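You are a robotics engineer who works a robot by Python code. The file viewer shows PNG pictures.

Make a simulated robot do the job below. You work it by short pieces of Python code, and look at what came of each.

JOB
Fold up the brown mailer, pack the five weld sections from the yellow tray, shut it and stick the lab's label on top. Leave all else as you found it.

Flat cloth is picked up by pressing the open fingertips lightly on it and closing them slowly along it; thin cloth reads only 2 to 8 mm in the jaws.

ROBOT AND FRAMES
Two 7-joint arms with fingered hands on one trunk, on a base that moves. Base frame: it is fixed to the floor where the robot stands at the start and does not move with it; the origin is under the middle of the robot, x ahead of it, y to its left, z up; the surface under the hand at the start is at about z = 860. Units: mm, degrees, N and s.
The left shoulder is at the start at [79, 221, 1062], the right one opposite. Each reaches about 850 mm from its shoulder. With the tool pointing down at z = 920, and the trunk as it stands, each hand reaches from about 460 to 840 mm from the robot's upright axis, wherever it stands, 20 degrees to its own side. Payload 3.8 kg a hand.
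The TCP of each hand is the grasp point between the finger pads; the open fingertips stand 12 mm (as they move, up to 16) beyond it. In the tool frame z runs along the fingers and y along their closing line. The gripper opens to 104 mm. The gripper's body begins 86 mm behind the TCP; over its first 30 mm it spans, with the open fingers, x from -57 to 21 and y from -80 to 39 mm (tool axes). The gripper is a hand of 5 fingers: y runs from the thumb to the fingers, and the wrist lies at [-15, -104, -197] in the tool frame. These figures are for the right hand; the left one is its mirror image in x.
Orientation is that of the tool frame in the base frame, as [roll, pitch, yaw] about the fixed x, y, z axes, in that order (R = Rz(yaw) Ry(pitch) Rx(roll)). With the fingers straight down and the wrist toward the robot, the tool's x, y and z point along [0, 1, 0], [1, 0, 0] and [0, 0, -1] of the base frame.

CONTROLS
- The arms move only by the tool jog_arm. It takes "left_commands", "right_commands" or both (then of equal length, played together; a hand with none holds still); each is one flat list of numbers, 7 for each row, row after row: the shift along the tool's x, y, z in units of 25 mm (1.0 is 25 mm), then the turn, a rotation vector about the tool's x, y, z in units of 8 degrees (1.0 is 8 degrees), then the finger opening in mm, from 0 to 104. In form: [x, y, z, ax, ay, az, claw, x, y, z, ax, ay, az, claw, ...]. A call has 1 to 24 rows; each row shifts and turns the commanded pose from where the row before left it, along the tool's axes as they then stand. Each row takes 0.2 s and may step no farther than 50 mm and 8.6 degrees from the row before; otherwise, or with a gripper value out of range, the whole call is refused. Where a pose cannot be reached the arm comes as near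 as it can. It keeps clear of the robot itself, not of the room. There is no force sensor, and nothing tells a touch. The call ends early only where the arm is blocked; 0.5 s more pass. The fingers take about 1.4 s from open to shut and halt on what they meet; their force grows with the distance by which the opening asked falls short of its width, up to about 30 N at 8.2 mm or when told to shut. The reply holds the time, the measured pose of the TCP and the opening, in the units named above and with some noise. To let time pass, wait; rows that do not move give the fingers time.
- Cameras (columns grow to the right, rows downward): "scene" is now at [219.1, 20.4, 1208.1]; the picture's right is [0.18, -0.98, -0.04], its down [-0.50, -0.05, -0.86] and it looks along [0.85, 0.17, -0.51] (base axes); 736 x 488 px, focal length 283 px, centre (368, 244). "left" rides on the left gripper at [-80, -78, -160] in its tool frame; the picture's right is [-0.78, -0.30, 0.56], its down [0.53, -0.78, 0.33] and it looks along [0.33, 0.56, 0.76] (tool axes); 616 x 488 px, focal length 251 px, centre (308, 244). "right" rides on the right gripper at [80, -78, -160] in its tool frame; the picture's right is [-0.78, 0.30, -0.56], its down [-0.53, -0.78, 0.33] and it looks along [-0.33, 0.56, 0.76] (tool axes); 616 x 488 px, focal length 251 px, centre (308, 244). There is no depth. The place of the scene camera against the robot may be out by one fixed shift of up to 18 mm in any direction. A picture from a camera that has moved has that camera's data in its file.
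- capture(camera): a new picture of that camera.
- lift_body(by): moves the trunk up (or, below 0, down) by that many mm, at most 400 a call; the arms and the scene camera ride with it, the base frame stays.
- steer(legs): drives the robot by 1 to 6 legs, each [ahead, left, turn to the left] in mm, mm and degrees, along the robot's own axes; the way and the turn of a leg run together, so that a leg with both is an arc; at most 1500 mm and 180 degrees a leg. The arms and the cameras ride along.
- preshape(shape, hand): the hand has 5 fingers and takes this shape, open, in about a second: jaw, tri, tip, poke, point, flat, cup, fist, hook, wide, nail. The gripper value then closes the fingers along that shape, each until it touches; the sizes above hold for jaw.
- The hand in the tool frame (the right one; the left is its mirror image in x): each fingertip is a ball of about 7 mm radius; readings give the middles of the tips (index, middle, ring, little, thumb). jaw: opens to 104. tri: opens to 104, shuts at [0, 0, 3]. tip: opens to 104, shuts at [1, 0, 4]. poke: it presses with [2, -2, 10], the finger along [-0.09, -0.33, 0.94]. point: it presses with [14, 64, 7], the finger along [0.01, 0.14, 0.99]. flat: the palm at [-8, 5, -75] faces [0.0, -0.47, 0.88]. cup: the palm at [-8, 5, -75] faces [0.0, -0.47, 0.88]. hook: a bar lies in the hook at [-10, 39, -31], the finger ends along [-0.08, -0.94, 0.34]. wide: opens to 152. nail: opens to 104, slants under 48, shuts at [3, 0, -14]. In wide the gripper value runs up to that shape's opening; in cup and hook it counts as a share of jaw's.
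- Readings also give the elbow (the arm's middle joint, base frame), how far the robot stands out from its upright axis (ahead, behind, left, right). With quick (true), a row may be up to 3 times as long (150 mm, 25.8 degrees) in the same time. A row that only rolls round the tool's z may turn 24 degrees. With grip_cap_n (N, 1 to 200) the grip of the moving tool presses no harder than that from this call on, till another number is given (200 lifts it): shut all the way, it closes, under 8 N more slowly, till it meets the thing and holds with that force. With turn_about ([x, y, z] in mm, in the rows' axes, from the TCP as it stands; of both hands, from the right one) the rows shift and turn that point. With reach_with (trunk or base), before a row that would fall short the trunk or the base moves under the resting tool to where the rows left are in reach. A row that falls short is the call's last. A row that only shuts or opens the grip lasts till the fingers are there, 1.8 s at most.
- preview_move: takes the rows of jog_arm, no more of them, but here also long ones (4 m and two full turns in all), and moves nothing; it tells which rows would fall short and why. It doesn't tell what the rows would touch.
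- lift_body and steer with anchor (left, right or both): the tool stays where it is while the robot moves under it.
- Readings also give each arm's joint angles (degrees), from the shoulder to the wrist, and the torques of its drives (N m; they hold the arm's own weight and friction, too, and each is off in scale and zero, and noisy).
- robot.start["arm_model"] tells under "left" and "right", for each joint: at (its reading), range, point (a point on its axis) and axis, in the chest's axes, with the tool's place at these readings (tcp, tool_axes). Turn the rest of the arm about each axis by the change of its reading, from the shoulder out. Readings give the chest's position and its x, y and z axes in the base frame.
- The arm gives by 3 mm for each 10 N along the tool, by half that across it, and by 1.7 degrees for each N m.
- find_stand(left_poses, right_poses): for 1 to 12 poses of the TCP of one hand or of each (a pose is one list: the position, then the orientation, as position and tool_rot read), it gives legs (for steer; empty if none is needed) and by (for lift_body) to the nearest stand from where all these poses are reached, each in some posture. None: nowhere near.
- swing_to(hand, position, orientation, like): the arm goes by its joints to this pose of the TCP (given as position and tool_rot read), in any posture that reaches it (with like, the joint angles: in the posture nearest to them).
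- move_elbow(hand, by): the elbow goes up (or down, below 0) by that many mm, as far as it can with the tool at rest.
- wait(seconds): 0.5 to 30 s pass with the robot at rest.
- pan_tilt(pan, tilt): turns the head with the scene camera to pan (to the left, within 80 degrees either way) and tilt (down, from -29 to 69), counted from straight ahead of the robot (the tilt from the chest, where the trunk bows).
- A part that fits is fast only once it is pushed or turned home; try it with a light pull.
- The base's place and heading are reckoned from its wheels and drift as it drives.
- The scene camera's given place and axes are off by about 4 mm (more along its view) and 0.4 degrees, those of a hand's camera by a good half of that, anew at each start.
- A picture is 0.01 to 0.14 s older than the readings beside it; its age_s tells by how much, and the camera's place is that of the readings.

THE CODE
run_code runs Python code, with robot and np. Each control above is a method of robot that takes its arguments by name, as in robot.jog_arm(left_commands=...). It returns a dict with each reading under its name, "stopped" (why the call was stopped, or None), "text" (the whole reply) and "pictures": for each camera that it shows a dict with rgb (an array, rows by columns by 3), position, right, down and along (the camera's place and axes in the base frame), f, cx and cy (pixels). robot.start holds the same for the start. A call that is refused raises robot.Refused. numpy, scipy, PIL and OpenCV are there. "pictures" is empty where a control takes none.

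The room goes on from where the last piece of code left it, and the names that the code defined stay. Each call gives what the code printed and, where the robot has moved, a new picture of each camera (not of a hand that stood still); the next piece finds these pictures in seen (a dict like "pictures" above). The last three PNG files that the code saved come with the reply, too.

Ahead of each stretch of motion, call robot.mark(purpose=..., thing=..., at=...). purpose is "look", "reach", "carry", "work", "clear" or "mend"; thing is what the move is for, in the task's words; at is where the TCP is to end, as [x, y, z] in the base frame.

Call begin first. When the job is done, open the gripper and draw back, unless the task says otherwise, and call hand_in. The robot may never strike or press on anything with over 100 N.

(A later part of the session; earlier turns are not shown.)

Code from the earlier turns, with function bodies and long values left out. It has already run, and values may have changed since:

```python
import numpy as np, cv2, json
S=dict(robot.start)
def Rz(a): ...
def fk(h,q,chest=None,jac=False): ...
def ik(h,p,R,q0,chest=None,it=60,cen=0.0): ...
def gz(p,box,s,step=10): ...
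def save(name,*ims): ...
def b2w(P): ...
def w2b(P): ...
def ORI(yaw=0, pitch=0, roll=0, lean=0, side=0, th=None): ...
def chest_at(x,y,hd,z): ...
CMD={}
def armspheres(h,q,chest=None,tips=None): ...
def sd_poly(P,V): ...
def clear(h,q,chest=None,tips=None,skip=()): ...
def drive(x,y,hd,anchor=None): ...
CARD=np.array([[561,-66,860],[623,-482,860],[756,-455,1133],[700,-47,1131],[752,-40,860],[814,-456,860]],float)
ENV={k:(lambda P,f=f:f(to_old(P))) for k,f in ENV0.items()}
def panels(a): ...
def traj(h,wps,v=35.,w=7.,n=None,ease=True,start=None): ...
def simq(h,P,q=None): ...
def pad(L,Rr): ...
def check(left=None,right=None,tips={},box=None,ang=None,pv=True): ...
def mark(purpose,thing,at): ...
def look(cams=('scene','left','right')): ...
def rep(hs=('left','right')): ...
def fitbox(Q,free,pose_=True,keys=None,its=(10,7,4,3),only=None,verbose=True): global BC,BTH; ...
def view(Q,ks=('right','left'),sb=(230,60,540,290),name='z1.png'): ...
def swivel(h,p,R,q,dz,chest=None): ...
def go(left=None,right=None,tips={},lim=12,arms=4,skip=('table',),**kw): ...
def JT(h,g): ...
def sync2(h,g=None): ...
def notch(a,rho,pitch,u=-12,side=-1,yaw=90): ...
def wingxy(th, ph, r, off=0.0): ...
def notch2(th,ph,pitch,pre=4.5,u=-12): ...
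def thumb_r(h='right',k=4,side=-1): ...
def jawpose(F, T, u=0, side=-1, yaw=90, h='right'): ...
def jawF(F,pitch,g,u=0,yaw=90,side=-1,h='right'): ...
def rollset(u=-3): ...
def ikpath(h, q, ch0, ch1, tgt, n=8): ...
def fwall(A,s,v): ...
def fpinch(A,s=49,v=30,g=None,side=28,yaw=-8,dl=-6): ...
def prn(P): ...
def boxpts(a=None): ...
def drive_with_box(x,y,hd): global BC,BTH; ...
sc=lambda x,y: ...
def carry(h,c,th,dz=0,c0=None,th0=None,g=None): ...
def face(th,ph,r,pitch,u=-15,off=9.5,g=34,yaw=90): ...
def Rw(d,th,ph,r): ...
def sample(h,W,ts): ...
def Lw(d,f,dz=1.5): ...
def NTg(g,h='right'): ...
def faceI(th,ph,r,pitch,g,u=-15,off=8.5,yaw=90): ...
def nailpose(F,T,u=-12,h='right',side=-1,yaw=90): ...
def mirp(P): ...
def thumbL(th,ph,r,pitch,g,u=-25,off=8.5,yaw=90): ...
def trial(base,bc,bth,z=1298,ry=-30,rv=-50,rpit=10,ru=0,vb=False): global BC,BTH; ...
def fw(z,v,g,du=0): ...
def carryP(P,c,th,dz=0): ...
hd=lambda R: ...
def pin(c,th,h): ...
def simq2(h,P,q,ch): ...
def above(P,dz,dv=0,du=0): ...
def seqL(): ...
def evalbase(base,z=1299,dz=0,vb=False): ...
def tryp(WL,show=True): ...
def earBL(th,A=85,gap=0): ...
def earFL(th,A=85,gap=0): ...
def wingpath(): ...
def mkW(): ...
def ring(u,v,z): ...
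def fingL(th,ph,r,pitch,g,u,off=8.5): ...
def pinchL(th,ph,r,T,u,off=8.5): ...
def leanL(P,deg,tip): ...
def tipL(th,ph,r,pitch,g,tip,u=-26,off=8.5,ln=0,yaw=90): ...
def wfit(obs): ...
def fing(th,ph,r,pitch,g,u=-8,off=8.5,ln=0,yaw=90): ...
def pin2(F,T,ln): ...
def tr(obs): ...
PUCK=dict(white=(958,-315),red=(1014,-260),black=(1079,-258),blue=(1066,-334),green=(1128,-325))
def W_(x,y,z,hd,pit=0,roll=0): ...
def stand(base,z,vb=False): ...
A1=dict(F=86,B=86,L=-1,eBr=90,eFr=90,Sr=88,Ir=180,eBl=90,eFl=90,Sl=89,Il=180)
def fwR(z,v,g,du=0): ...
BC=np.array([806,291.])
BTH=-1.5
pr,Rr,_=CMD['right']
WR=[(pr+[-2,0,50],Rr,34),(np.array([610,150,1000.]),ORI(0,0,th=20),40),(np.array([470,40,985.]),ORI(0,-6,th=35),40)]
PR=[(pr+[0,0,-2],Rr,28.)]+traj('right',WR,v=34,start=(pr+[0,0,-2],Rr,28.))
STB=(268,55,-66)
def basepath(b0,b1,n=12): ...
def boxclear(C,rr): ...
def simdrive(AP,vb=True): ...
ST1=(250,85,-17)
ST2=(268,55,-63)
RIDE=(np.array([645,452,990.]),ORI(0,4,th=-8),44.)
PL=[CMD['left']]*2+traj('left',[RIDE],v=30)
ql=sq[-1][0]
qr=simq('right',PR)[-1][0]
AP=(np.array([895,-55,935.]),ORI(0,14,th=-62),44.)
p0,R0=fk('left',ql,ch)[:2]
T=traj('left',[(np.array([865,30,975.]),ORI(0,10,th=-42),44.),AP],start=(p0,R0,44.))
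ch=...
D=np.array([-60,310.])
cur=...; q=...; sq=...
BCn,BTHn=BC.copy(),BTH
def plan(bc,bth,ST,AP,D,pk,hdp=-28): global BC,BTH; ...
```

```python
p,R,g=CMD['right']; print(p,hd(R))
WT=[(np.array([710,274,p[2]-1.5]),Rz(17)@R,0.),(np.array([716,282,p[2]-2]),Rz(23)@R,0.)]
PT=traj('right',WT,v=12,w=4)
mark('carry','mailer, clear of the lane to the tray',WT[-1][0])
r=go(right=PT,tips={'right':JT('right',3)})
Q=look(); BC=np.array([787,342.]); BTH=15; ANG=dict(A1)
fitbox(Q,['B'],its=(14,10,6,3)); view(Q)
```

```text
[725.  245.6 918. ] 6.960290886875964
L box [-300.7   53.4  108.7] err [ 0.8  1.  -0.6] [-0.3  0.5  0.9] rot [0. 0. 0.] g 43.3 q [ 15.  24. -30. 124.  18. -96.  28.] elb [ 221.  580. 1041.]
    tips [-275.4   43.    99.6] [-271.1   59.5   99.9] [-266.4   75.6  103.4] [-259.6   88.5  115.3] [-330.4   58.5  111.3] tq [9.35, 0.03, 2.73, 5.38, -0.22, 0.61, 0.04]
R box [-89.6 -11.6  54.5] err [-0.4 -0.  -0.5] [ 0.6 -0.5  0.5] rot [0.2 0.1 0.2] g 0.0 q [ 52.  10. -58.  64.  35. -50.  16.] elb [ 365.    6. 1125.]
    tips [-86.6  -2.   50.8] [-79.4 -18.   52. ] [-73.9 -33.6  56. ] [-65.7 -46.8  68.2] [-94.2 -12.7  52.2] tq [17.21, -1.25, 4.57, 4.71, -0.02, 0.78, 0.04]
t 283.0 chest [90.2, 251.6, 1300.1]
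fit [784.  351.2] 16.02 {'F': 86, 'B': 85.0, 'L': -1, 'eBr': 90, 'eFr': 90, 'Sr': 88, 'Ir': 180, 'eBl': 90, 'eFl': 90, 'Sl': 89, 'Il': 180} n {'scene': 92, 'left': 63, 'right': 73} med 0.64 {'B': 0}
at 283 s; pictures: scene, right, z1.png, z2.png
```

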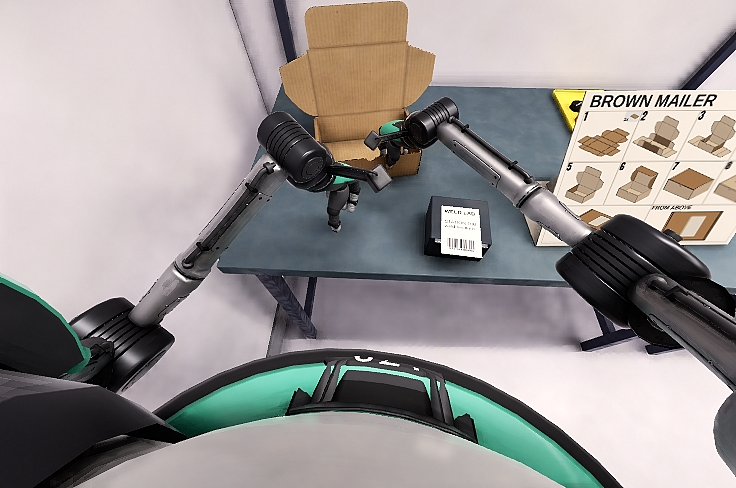

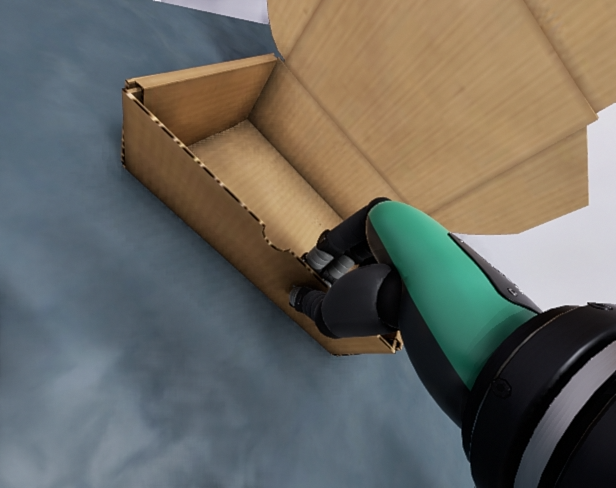

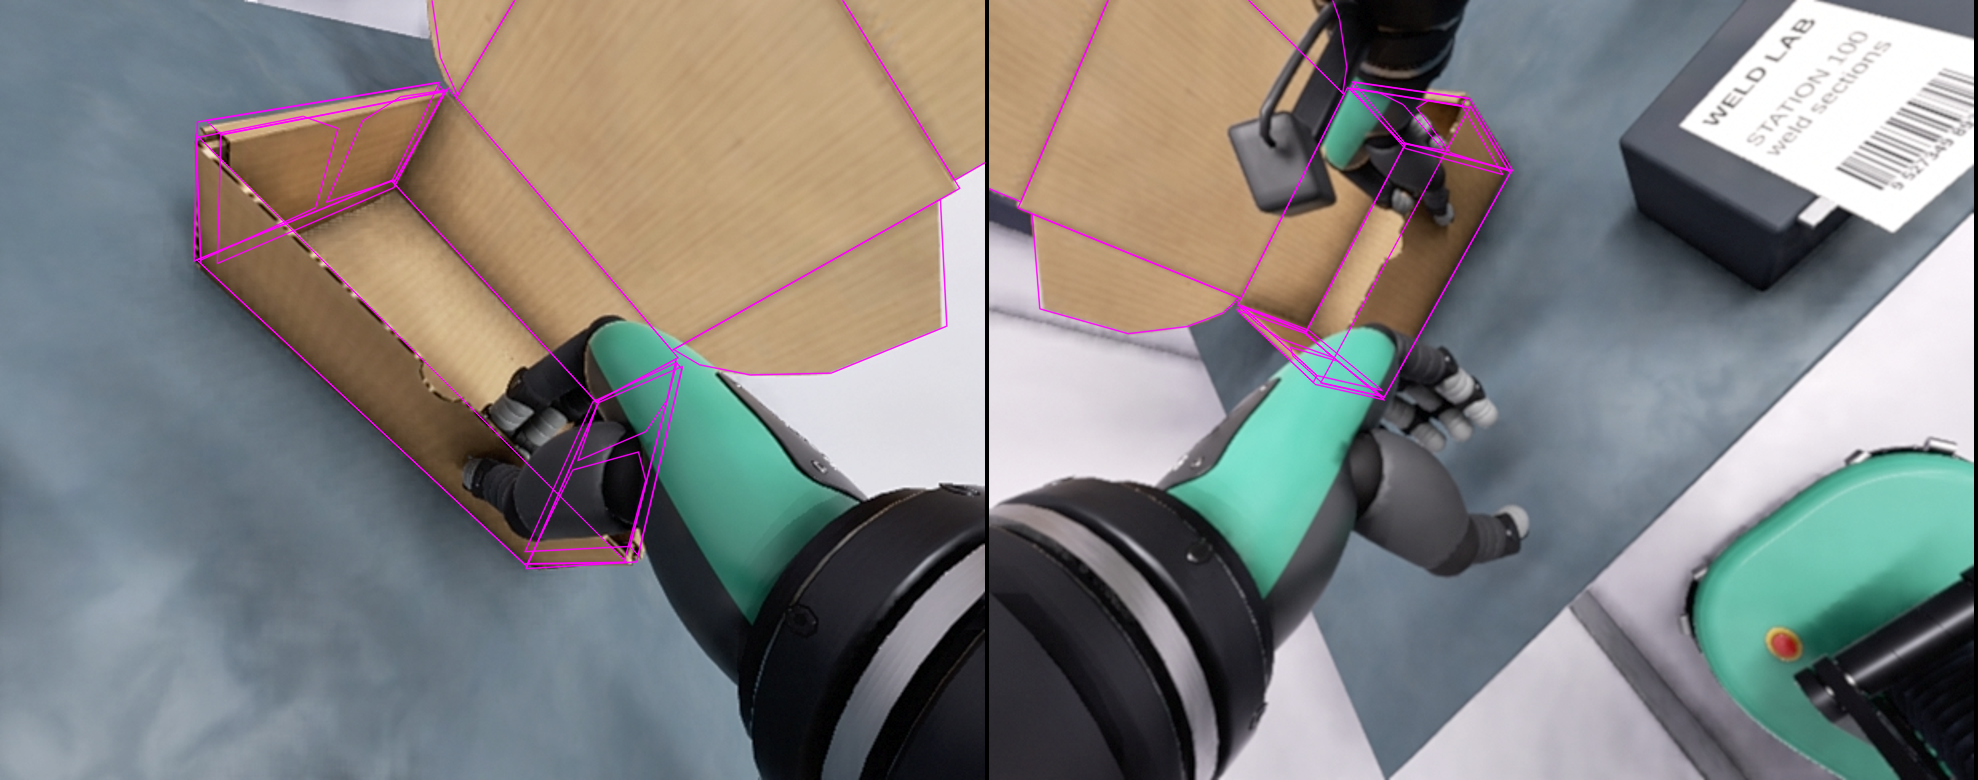

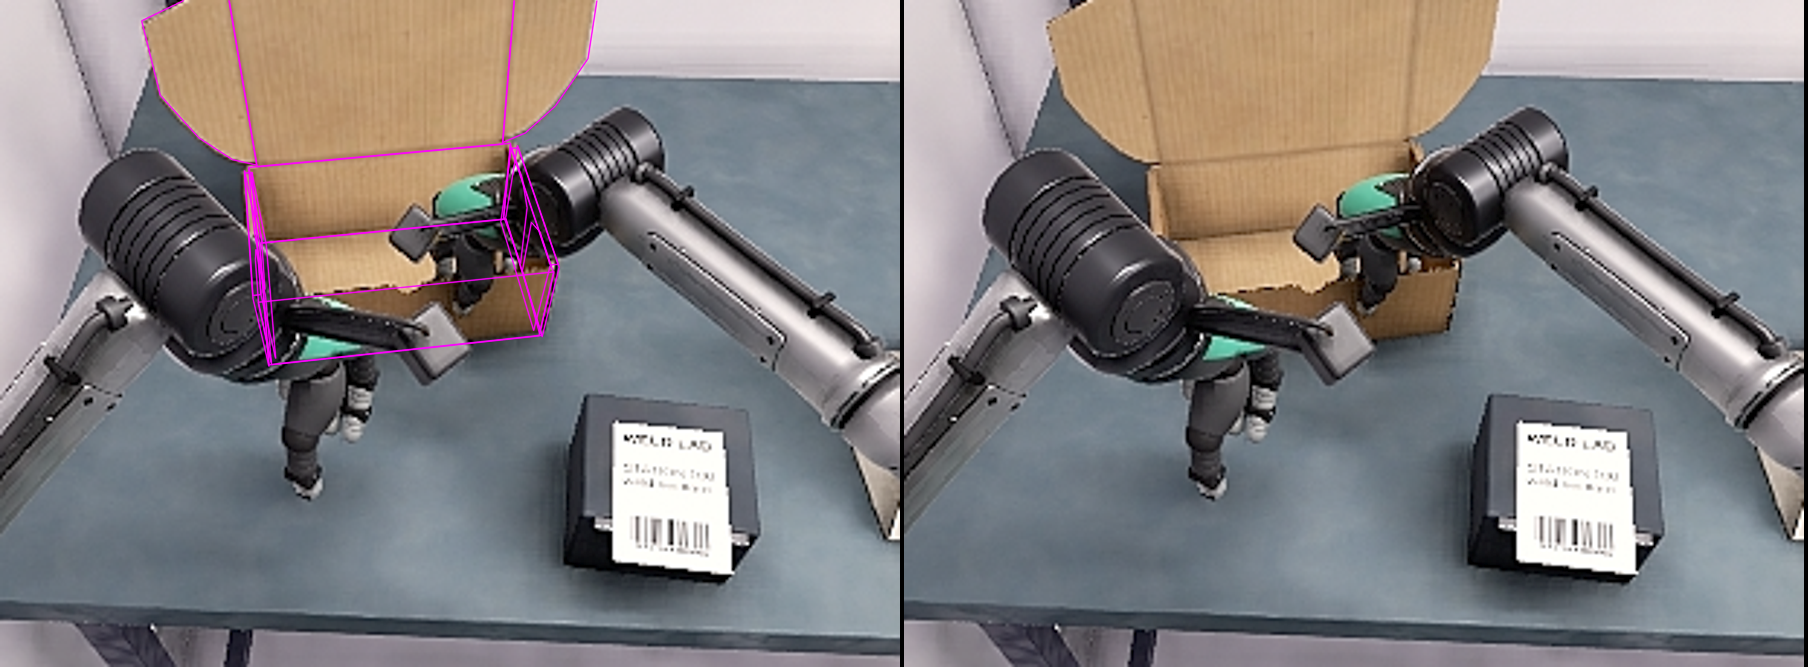

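```python
pr,Rr,_=CMD['right']; sync2('left',44.)
WR=[(pr+[-3,0,52],Rr,38),(np.array([610,160,1000.]),ORI(0,-2,th=30),40),(np.array([470,40,985.]),ORI(0,-6,th=35),40)]
PR=[(pr,Rr,34.)]+traj('right',WR,v=34,start=(pr,Rr,34.))
AP=(np.array([765,135,928.]),ORI(0,20,th=-38),44.)
PL=[CMD['left']]*7+traj('left',[(np.array([650,275,1000.]),ORI(0,6,th=-25),44.),(np.array([730,165,975.]),ORI(0,16,th=-35),44.),AP],v=34)
tps={'left':JT('left',44),'right':JT('right',36)}
check(left=PL,right=PR,tips=tps,box='both')
BCn,BTHn=BC.copy(),BTH; qr=simq('right',PR)[-1][0]
ST=(273,25,-44)
plan(BC,BTH,ST,AP,(-90,290),(-73,18))
```

```text
left 19 rows; ikerr 0.0 margin [ 81.  14. 106.  20. 128.  19. 144.] q end [ 51.  -9. -41.  40.  36. -29. -12.] elbow [ 362.  410. 1131.]
    {'table': (48, 'thumb', 18), 'printer': (65, 'thumb', 14), 'label': (94, 'thumb', 14), 'card': (156, 'f0', 18), 'wall': (72, 'upper', 0)}
right 19 rows; ikerr 0.0 margin [ 89.  33.  89.  11. 104.  44. 151.] q end [ 23.  78. -40. 133.  60. -54.  19.] elbow [ 180. -252. 1236.]
    {'table': (44, 'thumb', 0), 'printer': (42, 'f0', 12), 'label': (43, 'f0', 12), 'card': (119, 'f3', 11), 'wall': (407, 'cam', 2)}
    arms apart (33, 'palm', 'cam', 0)
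    box left {}
    box right {'F': (15, 'f0', 0)}
    preview: every row is in reach | left fingertips at the last pose, as now bent (base frame): [[782.0, 113.0, 934.0], [793.0, 126.0, 934.0], [803.0, 139.0, 938.0], [811.0, 153.0, 950.0], [742.0, 151.0, 915.0]] | right fingertips at the last pose, as now bent (base frame): [[472.0, 49.0, 980.0], [480.0, 33.0, 981.0], [488.0, 18.0, 985.0], [498.0, 8.0, 997.0], [465.0, 37.0, 983.0]]
reach [ 50.  -9. -40.  40.  35. -29. -13.] 0 77 (13, 'F')
   [158. 221.  -9.] [ 33.  10. -35.  76.  24. -40.   2.] 0 [ 381.  447. 1065.] L {'wall': 211, 'printer': 90} R {'card': 112, 'printer': 106}
   [198. 179. -17.] [ 16.  26. -26.  99.  22. -43.  10.] 0 [ 402.  470. 1046.] L {'wall': 195, 'printer': 90} R {'card': 124, 'printer': 188}
   [231. 132. -26.] [ -7.  40. -11. 115.  21. -40.  19.] 0 [ 420.  491. 1070.] L {'wall': 175, 'printer': 90} R {'card': 153, 'printer': 275}
   [256.  80. -35.] [-40.  45.  14. 126.  21. -31.  27.] 0 [ 425.  490. 1128.] L {'wall': 176, 'printer': 90} R {'card': 192, 'printer': 362}
   [273.  25. -44.] [-65.  30.  35. 131.  38. -19.   9.] 0 [ 393.  439. 1176.] L {'wall': 225, 'printer': 90} R {'card': 240, 'printer': 432}
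   via [ -7.  75. -14. 101.  67. -21.   3.] 0 [ 642.  365. 1213.] (79, 'cam') (49, 'Sr')
   pinch [ 45.  27. -30.  39.  88. -37. -62.] 0 [ 664.  117. 1124.] (64, 'fore') (99, 'Dr')
   pend [-37.  68.   8.  98. 112. -16. -54.] 0 [ 595.  400. 1198.] (82, 'fore') (53, 'Sr')
   white [-63. 133.   5.  98. 162.  14. -33.] 0 [ 722.  192. 1361.] (58, 'cam') (98, 'Dr')
   mid [-26. 146. -42. 131. 163.  30.  -2.] 7 [ 651.  217. 1494.] (33, 'cam') (46, 'Dr')
   pl [ -4. 116. -88. 113. 134.  37.   7.] 0 [ 634.  367. 1399.] (326, 'upper') (1, 'bottom')
   mid [-26. 146. -42. 131. 163.  30.  -2.] 1 [ 651.  217. 1494.] (121, 'cam') (22, 'Ir')
   red [-63. 144.  -9.  93. 159.  18.   0.] 1 [ 718.  144. 1373.] (88, 'cam') (38, 'Dr')
   mid [-26. 146. -42. 131. 163.  30.  -2.] 1 [ 651.  217. 1493.] (78, 'cam') (37, 'Dr')
   pl [-17. 118. -71. 118. 148.  39.  -1.] 0 [ 655.  340. 1402.] (273, 'cam') (1, 'bottom')
   mid [-26. 146. -42. 131. 163.  30.  -2.] 1 [ 651.  219. 1493.] (122, 'cam') (21, 'Ir')
   black [-65. 136.  -1.  81. 163.   8. -13.] 18 [ 724.  181. 1355.] (102, 'cam') (27, 'Dr')
   mid [-26. 146. -42. 131. 163.  30.  -1.] 1 [ 651.  217. 1493.] (100, 'cam') (26, 'Dr')
   pl [-24. 119. -59. 113. 155.  33.  -2.] 0 [ 668.  324. 1398.] (257, 'cam') (-3, 'B')
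   mid [-26. 146. -42. 131. 163.  30.  -1.] 1 [ 651.  218. 1493.] (122, 'cam') (8, 'L')
   blue [-65. 146.  -1.  83. 163.   9.  -3.] 33 [ 717.  131. 1369.] (85, 'cam') (36, 'Dr')
   mid [-26. 146. -42. 131. 163.  30.  -1.] 4 [ 651.  218. 1493.] (83, 'cam') (37, 'Dr')
   pl [-31. 122. -53. 124. 162.  44.  -5.] 0 [ 679.  302. 1402.] (210, 'cam') (1, 'bottom')
   mid [-26. 146. -42. 131. 163.  30.  -2.] 1 [ 651.  217. 1494.] (121, 'cam') (20, 'Ir')
   green [-65. 146.  -9.  77. 163.   9.   5.] 83 [ 718.  135. 1368.] (98, 'cam') (29, 'Dr')
   mid [-26. 146. -42. 131. 163.  30.  -2.] 3 [ 651.  219. 1493.] (98, 'cam') (28, 'Dr')
   pl [ -8. 115. -78. 109. 140.  31.   4.] 0 [ 643.  359. 1395.] (313, 'cam') (-3, 'B')
   mid [-26. 146. -42. 131. 163.  30.  -2.] 1 [ 651.  217. 1494.] (121, 'cam') (7, 'L')
at 283 s; pictures: scene
```

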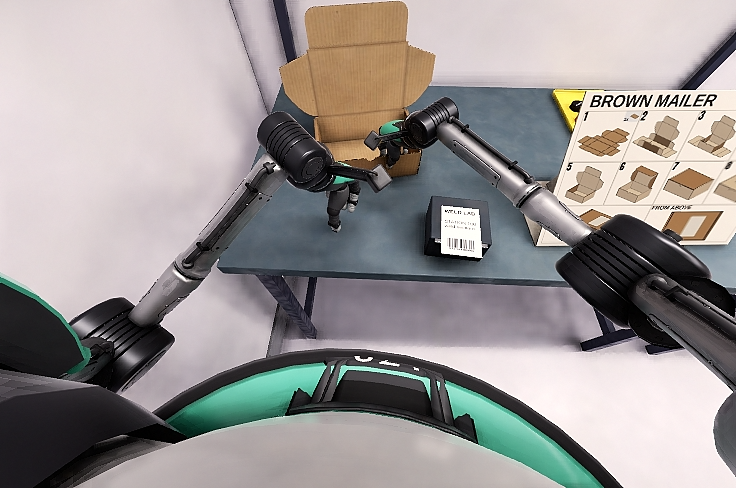

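```python
mark('reach','yellow tray',AP[0])
r=go(left=PL,right=PR,tips=tps,lim=20)
Q=look(); fitbox(Q,['B','F']); view(Q); QT3=Q
```

```text
L box [ -78.  -202.9   67.4] err [ 0.2 -0.7  0.4] [-0.2 -0.   1.3] rot [0.1 0.2 0.1] g 43.4 q [ 55.  -5. -56.  40.  43. -26.  -3.] elb [ 374.  427. 1145.]
    tips [ -66.4 -229.8   74.1] [ -51.8 -219.3   73.7] [ -38.6 -209.3   77.5] [ -28.5 -199.3   90. ] [ -94.5 -181.    54.7] tq [16.94, -3.64, 3.15, 5.67, 0.01, 1.07, 0.09]
R box [-386.6 -213.9  125. ] err [ 1.3 -1.   1.5] [ 0.9 -1.8  1.5] rot [0.2 0.1 0.1] g 39.1 q [ 23.  78. -40. 132.  61. -54.  18.] elb [ 180. -251. 1237.]
    tips [-364.8 -200.5  118.6] [-358.7 -215.1  117.4] [-351.6 -231.8  121.3] [-344.6 -244.6  133.7] [-413.4 -223.4  124. ] tq [7.5, 8.57, 6.6, 2.39, -0.03, 0.6, 0.11]
t 288.3 chest [90.1, 251.1, 1300.2]
fit [790.  351.7] 17.06 {'F': 90.6, 'B': 87.8, 'L': -1, 'eBr': 90, 'eFr': 90, 'Sr': 88, 'Ir': 180, 'eBl': 90, 'eFl': 90, 'Sl': 89, 'Il': 180} n {'scene': 109, 'left': 25, 'right': 53} med 0.49 {'B': 0, 'F': 18}
at 288 s; pictures: scene, right, left, z1.png, z2.png
```

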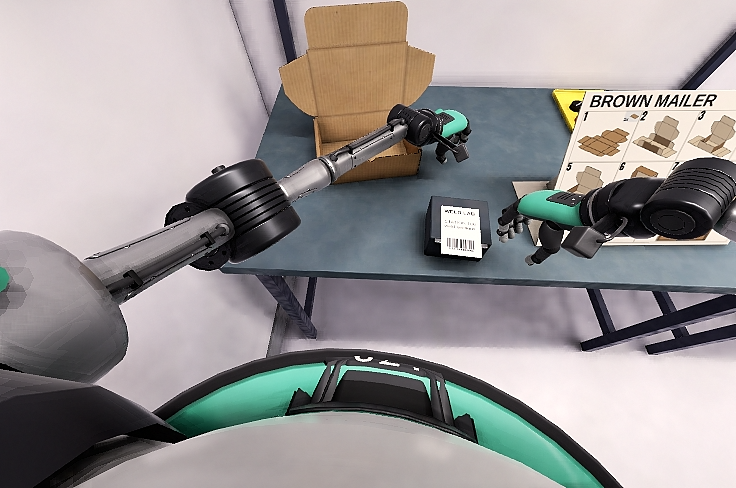

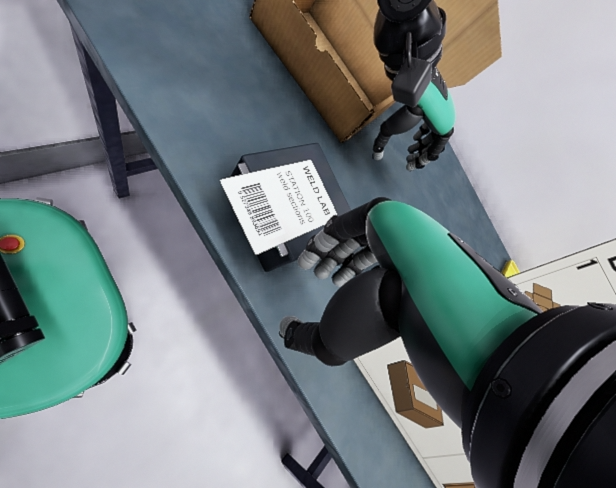

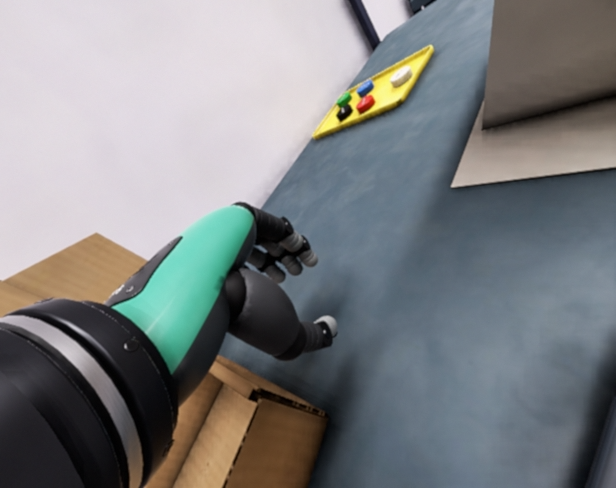

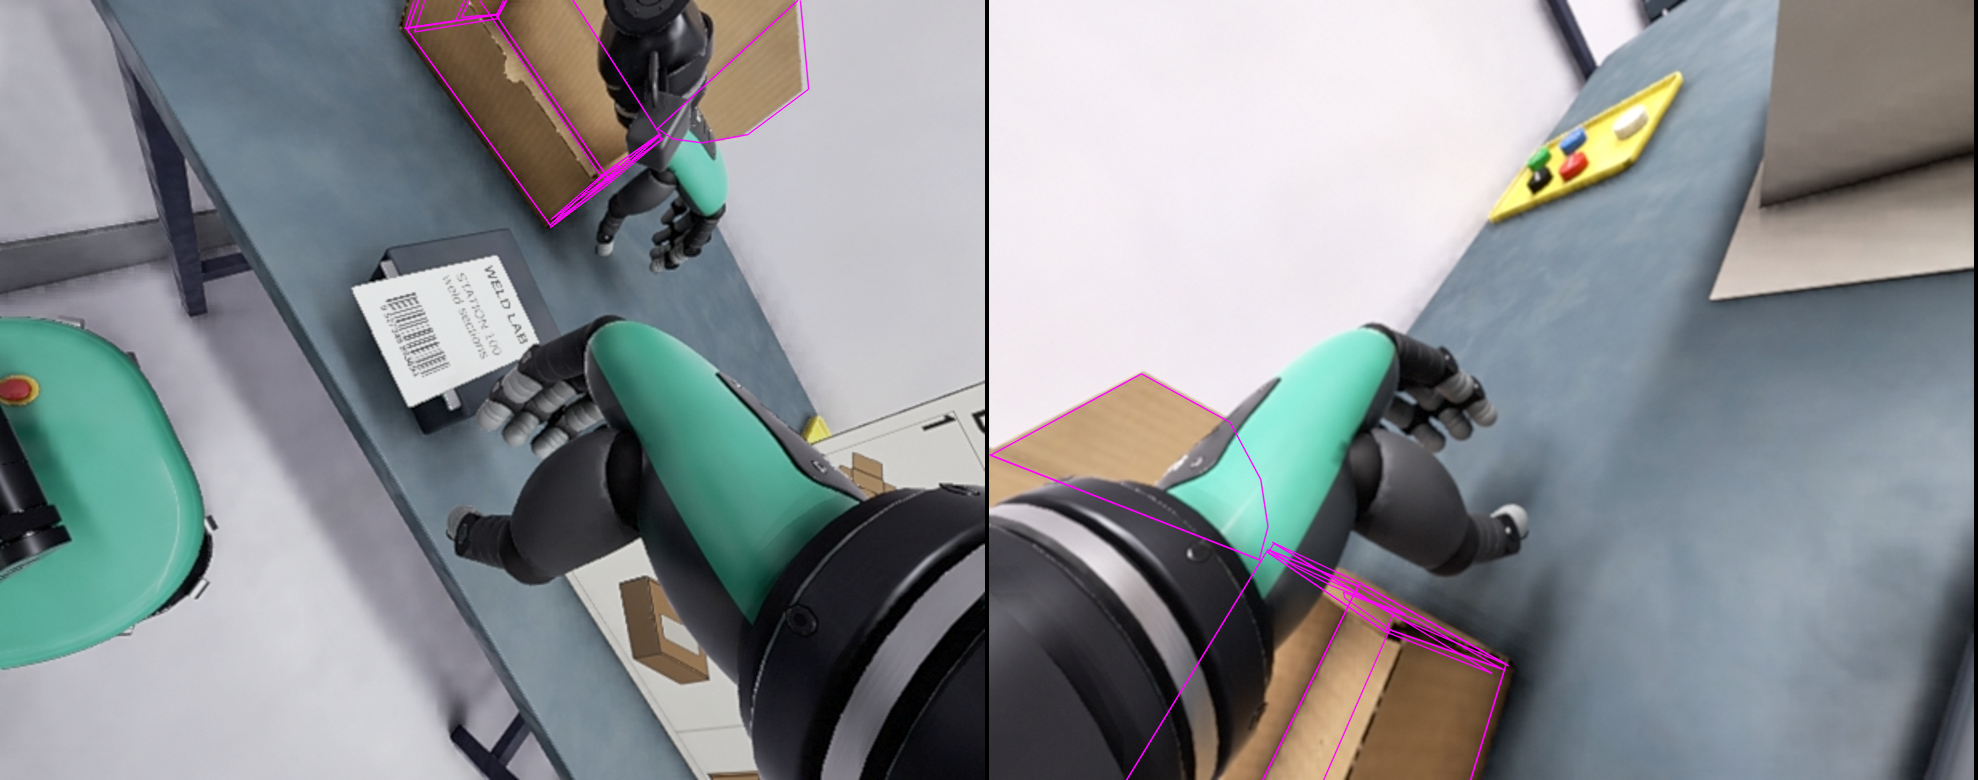

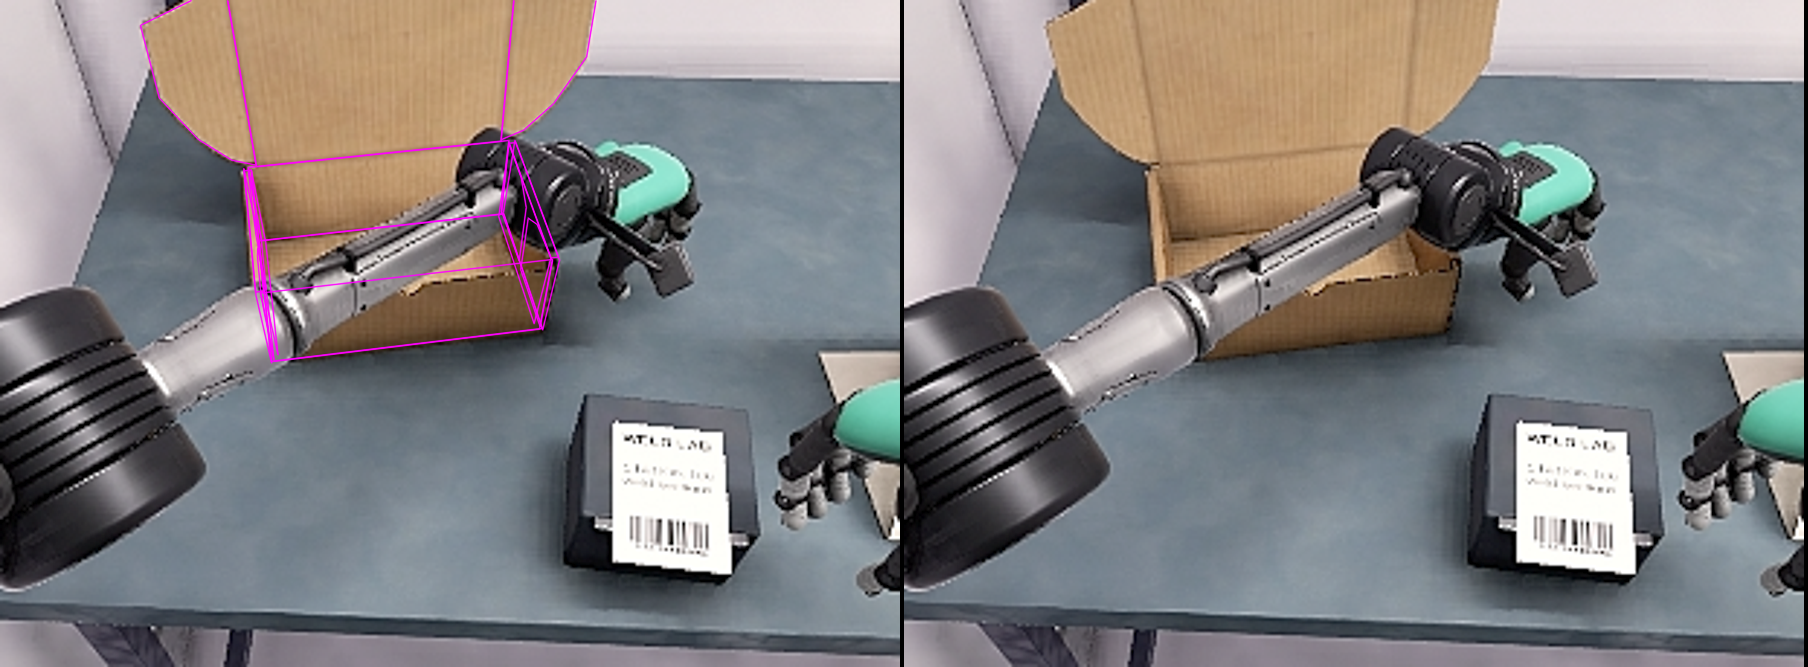

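```python
BC=np.array([786.,351.]); BTH=16.5; ANG=dict(A1)
save('z1.png',gz(Q['left'],(300,35,445,145),11,10))
sync2('left',44.); sync2('right',40.)
q0=np.array(S['left_joint angles']); qr=np.array(S['right_joint angles']); AP=CMD['left']
def fam(P,q,ch):
    o=[]
    for dz in(0,-30,-60,-90,-150):
        q2=swivel('left',P[0],P[1],q,dz,ch) if dz else q
        cl=clear('left',q2,ch); o.append((q2.round().tolist(),fk('left',q2,ch)[2][3].round().tolist(),cl['printer'][0],cl['card'][0]))
    for t in o: print('     ',t)
q=q0
for b in basepath(S['robot x, y, heading'],ST,10):
    ch=chest_at(*b,1299); q,e,a,pts=ik('left',AP[0],AP[1],q,ch); print(np.round(b),q.round(),round(e))
fam(AP,q,ch)
P=W_(890,-20,935,-55,8); q=simq2('left',traj('left',[P],start=AP),swivel('left',AP[0],AP[1],q,-90,ch),ch)[-1][0]; fam(P,q,ch)
```

```text
[136. 239.  -4.] [ 49.   8. -55.  60.  32. -32.  10.] 0
[158. 221.  -9.] [ 42.  19. -52.  76.  27. -36.  18.] 0
[179. 201. -13.] [ 34.  29. -48.  88.  23. -38.  23.] 0
[198. 179. -17.] [ 26.  38. -43.  99.  21. -39.  29.] 0
[215. 156. -22.] [ 16.  48. -36. 108.  18. -38.  36.] 0
[231. 132. -26.] [  3.  58. -27. 115.  13. -36.  45.] 0
[244. 106. -31.] [-18.  67. -12. 122.   5. -32.  59.] 0
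[256.  80. -35.] [-50.  68.  14. 127.  -4. -28.  70.] 0
[266.  53. -40.] [-65.  53.  29. 130.   2. -22.  58.] 0
[273.  25. -44.] [-65.  30.  35. 131.  37. -19.  10.] 0
      ([-65.0, 30.0, 35.0, 131.0, 37.0, -19.0, 10.0], [395.0, 440.0, 1178.0], 91, 156)
      ([-65.0, 30.0, 35.0, 131.0, 37.0, -19.0, 10.0], [395.0, 440.0, 1178.0], 91, 156)
      ([-65.0, 30.0, 35.0, 131.0, 37.0, -19.0, 10.0], [395.0, 440.0, 1178.0], 91, 156)
      ([-65.0, 30.0, 35.0, 131.0, 37.0, -19.0, 10.0], [395.0, 440.0, 1178.0], 91, 156)
      ([-65.0, 30.0, 35.0, 131.0, 37.0, -19.0, 10.0], [395.0, 440.0, 1178.0], 91, 156)
      ([-3.0, 71.0, -13.0, 101.0, 62.0, -34.0, 8.0], [641.0, 356.0, 1193.0], 186, 64)
      ([-5.0, 63.0, -5.0, 101.0, 60.0, -39.0, 2.0], [626.0, 353.0, 1163.0], 185, 64)
      ([-6.0, 55.0, 1.0, 101.0, 57.0, -45.0, -3.0], [609.0, 342.0, 1131.0], 164, 64)
      ([-5.0, 48.0, 6.0, 101.0, 54.0, -51.0, -8.0], [593.0, 327.0, 1103.0], 140, 64)
      ([0.0, 27.0, 18.0, 101.0, 44.0, -66.0, -23.0], [551.0, 258.0, 1041.0], 65, 64)
at 288 s; pictures: z1.png
```

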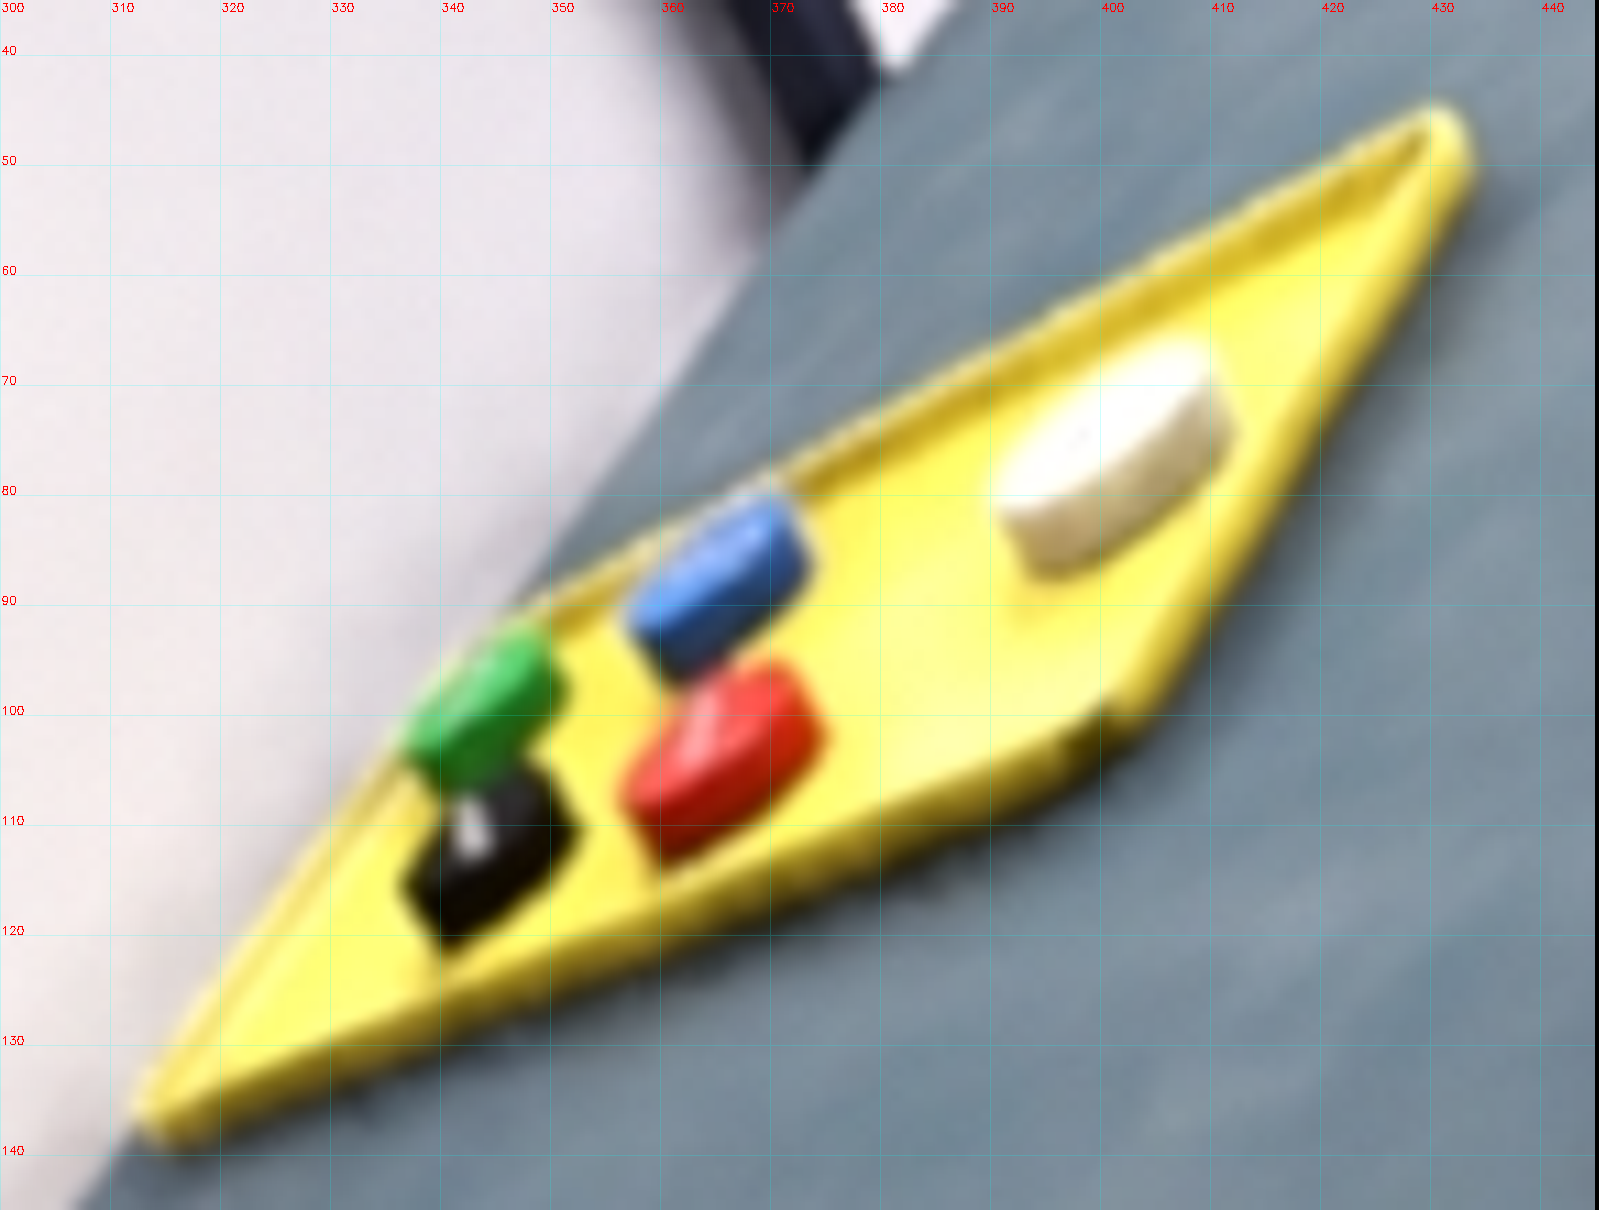

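```python
print(ENV); print(CARD)
Q=look()
save('a.png',Q['scene']['rgb']); save('b.png',Q['left']['rgb']); save('c.png',Q['right']['rgb'])
```

```text
{'table': <function <lambda> at 0x7f03f7f06980>, 'printer': <function <lambda> at 0x7f03f7f06a20>, 'label': <function <lambda> at 0x7f03f7f06ac0>, 'card': <function <lambda> at 0x7f03f7f06b60>, 'wall': <function <lambda> at 0x7f03f7f06c00>}
[[ 561.  -66.  860.]
 [ 623. -482.  860.]
 [ 756. -455. 1133.]
 [ 700.  -47. 1131.]
 [ 752.  -40.  860.]
 [ 814. -456.  860.]]
at 288 s; pictures: a.png, b.png, c.png
```

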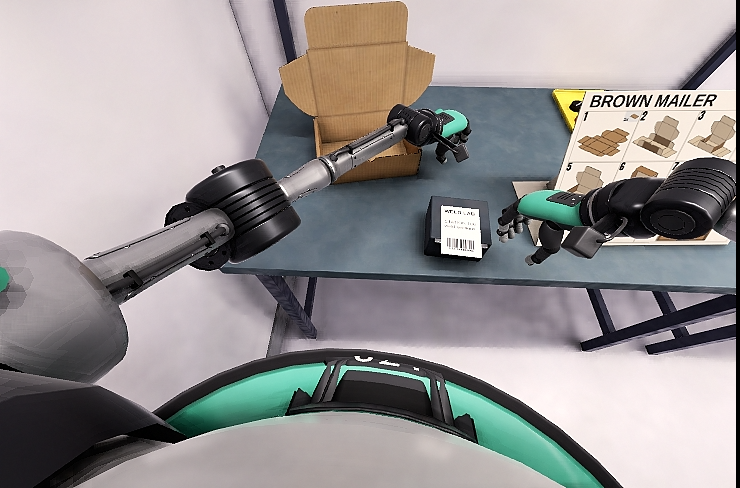

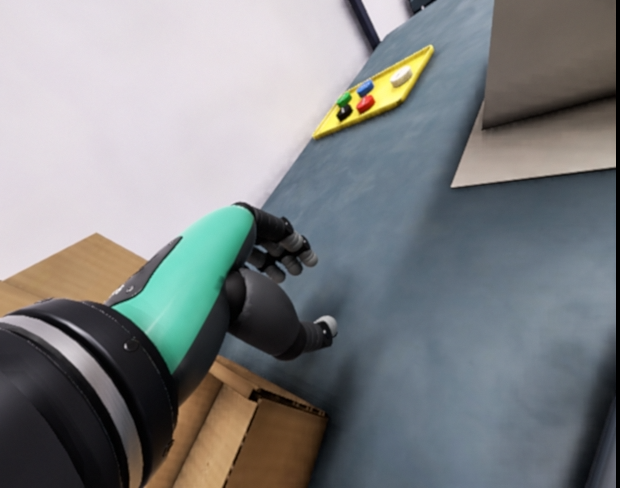

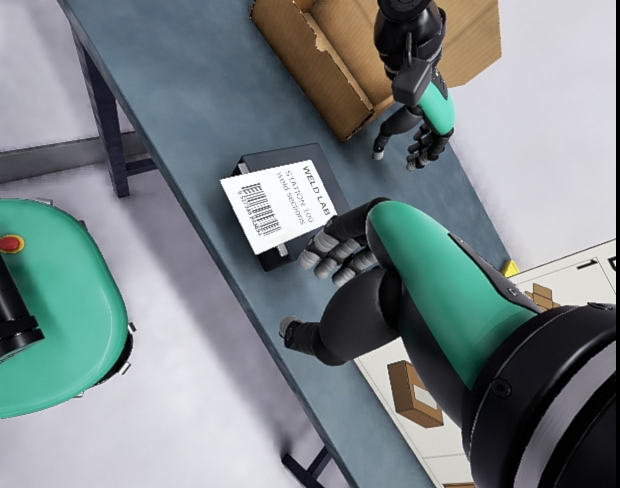

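```python
def simdrive(b0,b1,q,P,n=6,z=1299):
    qr_=np.array(S['right_joint angles'])
    for b in basepath(b0,b1,n):
        ch=chest_at(*b,z); q,e,a,pts=ik('left',P[0],P[1],q,ch); cl=clear('left',q,ch); cr=clear('right',qr_,ch)
        edge=(477.5-0.096*b[1]-b[0])/np.hypot(1,.096)
        print('  ',np.round(b),'edge',round(edge),q.round(),round(e),pts[3].round(),'L',{k:cl[k][0] for k in('card','printer')},boxclear(*armspheres('left',q,ch)[:2])[0],'R',{k:cr[k][0] for k in('card','printer','label')})
    return q,ch
def simj(wps,cur,q,ch):
    for nm,P in wps:
        sq=simq2('left',traj('left',[P],start=cur),q,ch); q=sq[-1][0]; cur=P
        print('  ',nm,q.round(),round(max(s[1] for s in sq)),sq[-1][3][3].round(),min(clear('left',s[0],ch)['card'] for s in sq),min(clear('left',s[0],ch)['printer'] for s in sq)[0],min(boxclear(*armspheres('left',s[0],ch)[:2]) for s in sq))
    return q,cur
q0=np.array(S['left_joint angles']); b0=S['robot x, y, heading']
print(CMD['left'][0], S['stands out'])
for B1,V,ST in [((236,122,-28),W_(890,-20,935,-58,10),(273,25,-44)),((236,122,-28),W_(900,-40,935,-60,12),(270,40,-48))]:
    print(B1,ST)
    q,ch=simdrive(b0,B1,q0,CMD['left'])
    q,cur=simj([('V',V)],CMD['left'],q,ch)
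    q,ch=simdrive(B1,ST,q,V,3)
    q,cur=simj([('pre',W_(950,-228,905,-73,17)),('pinch',W_(950,-228,872,-73,17)),('pend',W_(860,62,872,-63,12))],V,q,ch)
    fam(W_(950,-228,872,-73,17),ik('left',*W_(950,-228,872,-73,17)[:2],q,ch)[0],ch)
```

```text
[765.1 134.7 928.9] [709.0, 349.0, 319.0, 576.0]
(236, 122, -28) (273, 25, -44)
   [137. 238.  -4.] edge 316 [ 48.   9. -55.  61.  32. -32.  11.] 0 [ 394.  460. 1111.] L {'card': 156, 'printer': 91} 40 R {'card': 101, 'printer': 66, 'label': 78}
   [161. 218.  -9.] edge 294 [ 41.  20. -51.  77.  26. -36.  18.] 0 [ 413.  482. 1093.] L {'card': 156, 'printer': 91} 40 R {'card': 97, 'printer': 105, 'label': 122}
   [183. 197. -14.] edge 275 [ 33.  31. -47.  90.  23. -38.  24.] 0 [ 429.  498. 1086.] L {'card': 156, 'printer': 91} 40 R {'card': 103, 'printer': 150, 'label': 168}
   [202. 173. -19.] edge 257 [ 24.  41. -41. 101.  20. -39.  31.] 0 [ 445.  511. 1091.] L {'card': 156, 'printer': 91} 40 R {'card': 115, 'printer': 197, 'label': 215}
   [220. 148. -23.] edge 242 [ 12.  51. -34. 110.  17. -37.  38.] 0 [ 462.  521. 1110.] L {'card': 156, 'printer': 91} 40 R {'card': 130, 'printer': 244, 'label': 262}
   [236. 122. -28.] edge 229 [ -4.  61. -23. 118.  11. -34.  50.] 0 [ 481.  526. 1146.] L {'card': 156, 'printer': 91} 40 R {'card': 147, 'printer': 291, 'label': 308}
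   V [ 52.  34. -54.  65.  66. -40. -12.] 0 [ 602.  339. 1150.] (73, 'cam') 101 (50, 'Sr')
   [251.  91. -33.] edge 216 [ 43.  50. -51.  81.  65. -37.  -4.] 0 [ 625.  358. 1157.] L {'card': 73, 'printer': 179} 104 R {'card': 172, 'printer': 345, 'label': 360}
   [264.  58. -39.] edge 207 [ 33.  65. -48.  92.  66. -31.   3.] 0 [ 644.  365. 1188.] L {'card': 73, 'printer': 179} 104 R {'card': 199, 'printer': 397, 'label': 399}
   [273.  25. -44.] edge 201 [ 22.  82. -46. 101.  69. -20.  10.] 0 [ 664.  353. 1249.] L {'card': 73, 'printer': 179} 104 R {'card': 229, 'printer': 435, 'label': 437}
   pre [ 48.  34. -45.  48.  93. -35. -50.] 0 [ 682.  143. 1142.] (68, 'cam') 156 (108, 'Dr')
   pinch [ 48.  29. -42.  38.  97. -34. -61.] 0 [ 673.  121. 1135.] (66, 'fore') 146 (166, 'F')
   pend [-40.  83.   1.  98. 142.  -7. -71.] 0 [ 636.  385. 1251.] (83, 'fore') 109 (62, 'Sr')
      ([51.0, 31.0, -51.0, 38.0, 106.0, -32.0, -62.0], [680.0, 124.0, 1143.0], 156, 68)
      ([43.0, 21.0, -12.0, 38.0, 70.0, -43.0, -62.0], [651.0, 101.0, 1113.0], 121, 52)
      ([43.0, 12.0, 11.0, 38.0, 50.0, -50.0, -67.0], [634.0, 75.0, 1107.0], 114, 32)
      ([43.0, 12.0, 11.0, 38.0, 50.0, -50.0, -67.0], [634.0, 75.0, 1107.0], 114, 32)
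      ([43.0, 12.0, 11.0, 38.0, 50.0, -50.0, -67.0], [634.0, 75.0, 1107.0], 114, 32)
(236, 122, -28) (270, 40, -48)
   [137. 238.  -4.] edge 316 [ 48.   9. -55.  61.  32. -32.  11.] 0 [ 394.  460. 1111.] L {'card': 156, 'printer': 91} 40 R {'card': 101, 'printer': 66, 'label': 78}
   [161. 218.  -9.] edge 294 [ 41.  20. -51.  77.  26. -36.  18.] 0 [ 413.  482. 1093.] L {'card': 156, 'printer': 91} 40 R {'card': 97, 'printer': 105, 'label': 122}
   [183. 197. -14.] edge 275 [ 33.  31. -47.  90.  23. -38.  24.] 0 [ 429.  498. 1086.] L {'card': 156, 'printer': 91} 40 R {'card': 103, 'printer': 150, 'label': 168}
   [202. 173. -19.] edge 257 [ 24.  41. -41. 101.  20. -39.  31.] 0 [ 445.  511. 1091.] L {'card': 156, 'printer': 91} 40 R {'card': 115, 'printer': 197, 'label': 215}
   [220. 148. -23.] edge 242 [ 12.  51. -34. 110.  17. -37.  38.] 0 [ 462.  521. 1110.] L {'card': 156, 'printer': 91} 40 R {'card': 130, 'printer': 244, 'label': 262}
   [236. 122. -28.] edge 229 [ -4.  61. -23. 118.  11. -34.  50.] 0 [ 481.  526. 1146.] L {'card': 156, 'printer': 91} 40 R {'card': 147, 'printer': 291, 'label': 308}
   V [ 54.  30. -55.  58.  71. -37. -20.] 0 [ 606.  317. 1153.] (73, 'cam') 100 (49, 'Sr')
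   [250.  96. -35.] edge 217 [ 46.  48. -53.  76.  69. -35.  -9.] 0 [ 635.  342. 1158.] L {'card': 73, 'printer': 184} 105 R {'card': 180, 'printer': 346, 'label': 361}
   [262.  69. -41.] edge 208 [ 35.  65. -50.  89.  69. -28.  -0.] 0 [ 659.  353. 1189.] L {'card': 73, 'printer': 185} 105 R {'card': 216, 'printer': 398, 'label': 400}
   [270.  40. -48.] edge 203 [ 23.  83. -49.  98.  70. -16.  10.] 0 [ 683.  341. 1251.] L {'card': 73, 'printer': 185} 105 R {'card': 256, 'printer': 436, 'label': 437}
   pre [ 47.  39. -46.  50.  94. -32. -47.] 0 [ 692.  152. 1146.] (72, 'cam') 162 (111, 'Dr')
   pinch [ 47.  34. -43.  41.  99. -32. -58.] 0 [ 682.  131. 1136.] (74, 'fore') 149 (159, 'Sr')
   pend [-59.  80.  20. 100. 141.  -6. -70.] 0 [ 643.  388. 1254.] (90, 'fore') 109 (62, 'Sr')
      ([50.0, 37.0, -55.0, 41.0, 110.0, -29.0, -59.0], [691.0, 134.0, 1148.0], 163, 76)
      ([42.0, 28.0, -24.0, 41.0, 81.0, -38.0, -58.0], [667.0, 121.0, 1118.0], 128, 67)
      ([41.0, 14.0, 14.0, 41.0, 49.0, -50.0, -66.0], [635.0, 79.0, 1099.0], 106, 36)
      ([41.0, 14.0, 14.0, 41.0, 49.0, -50.0, -66.0], [635.0, 79.0, 1099.0], 106, 36)
      ([41.0, 14.0, 14.0, 41.0, 49.0, -50.0, -66.0], [635.0, 79.0, 1099.0], 106, 36)
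at 288 s; pictures: none, as the robot has not moved
```

```python
mark('reach','yellow tray',CMD['left'][0])
r=drive(236,122,-28,anchor='left'); print(r['stopped'],S['robot x, y, heading']); rep()
```

```text
None [240.5, 118.6, -28.4]
L box [ -80.7 -205.7   68.6] err [0. 0. 0.] [ 1.   0.7 -0.9] rot [0. 0. 0.] g 43.4 q [ -9.  60. -18. 119.  11. -34.  48.] elb [ 479.  522. 1142.]
    tips [ -69.5 -232.6   75.5] [ -54.7 -222.3   75.2] [ -41.4 -212.4   79. ] [ -31.3 -202.5   91.5] [ -96.9 -183.6   55.9] tq [7.44, 6.6, 5.29, 4.34, -0.38, 0.71, 0.03]
R box [-488.6 -472.6  125.4] err [0. 0. 0.] [ 0.5 -0.4  1.2] rot [0. 0. 0.] g 39.1 q [ 23.  79. -40. 133.  61. -54.  18.] elb [  57. -357. 1237.]
    tips [-463.1 -471.5  119. ] [-464.8 -487.2  117.9] [-466.6 -505.3  121.8] [-466.8 -519.8  134.1] [-516.6 -467.9  124.3] tq [7.65, 7.75, 6.32, 2.31, -0.18, 0.48, 0.12]
t 293.0 chest [218.5, 128.3, 1299.7]
at 293 s; pictures: scene, right, left
```

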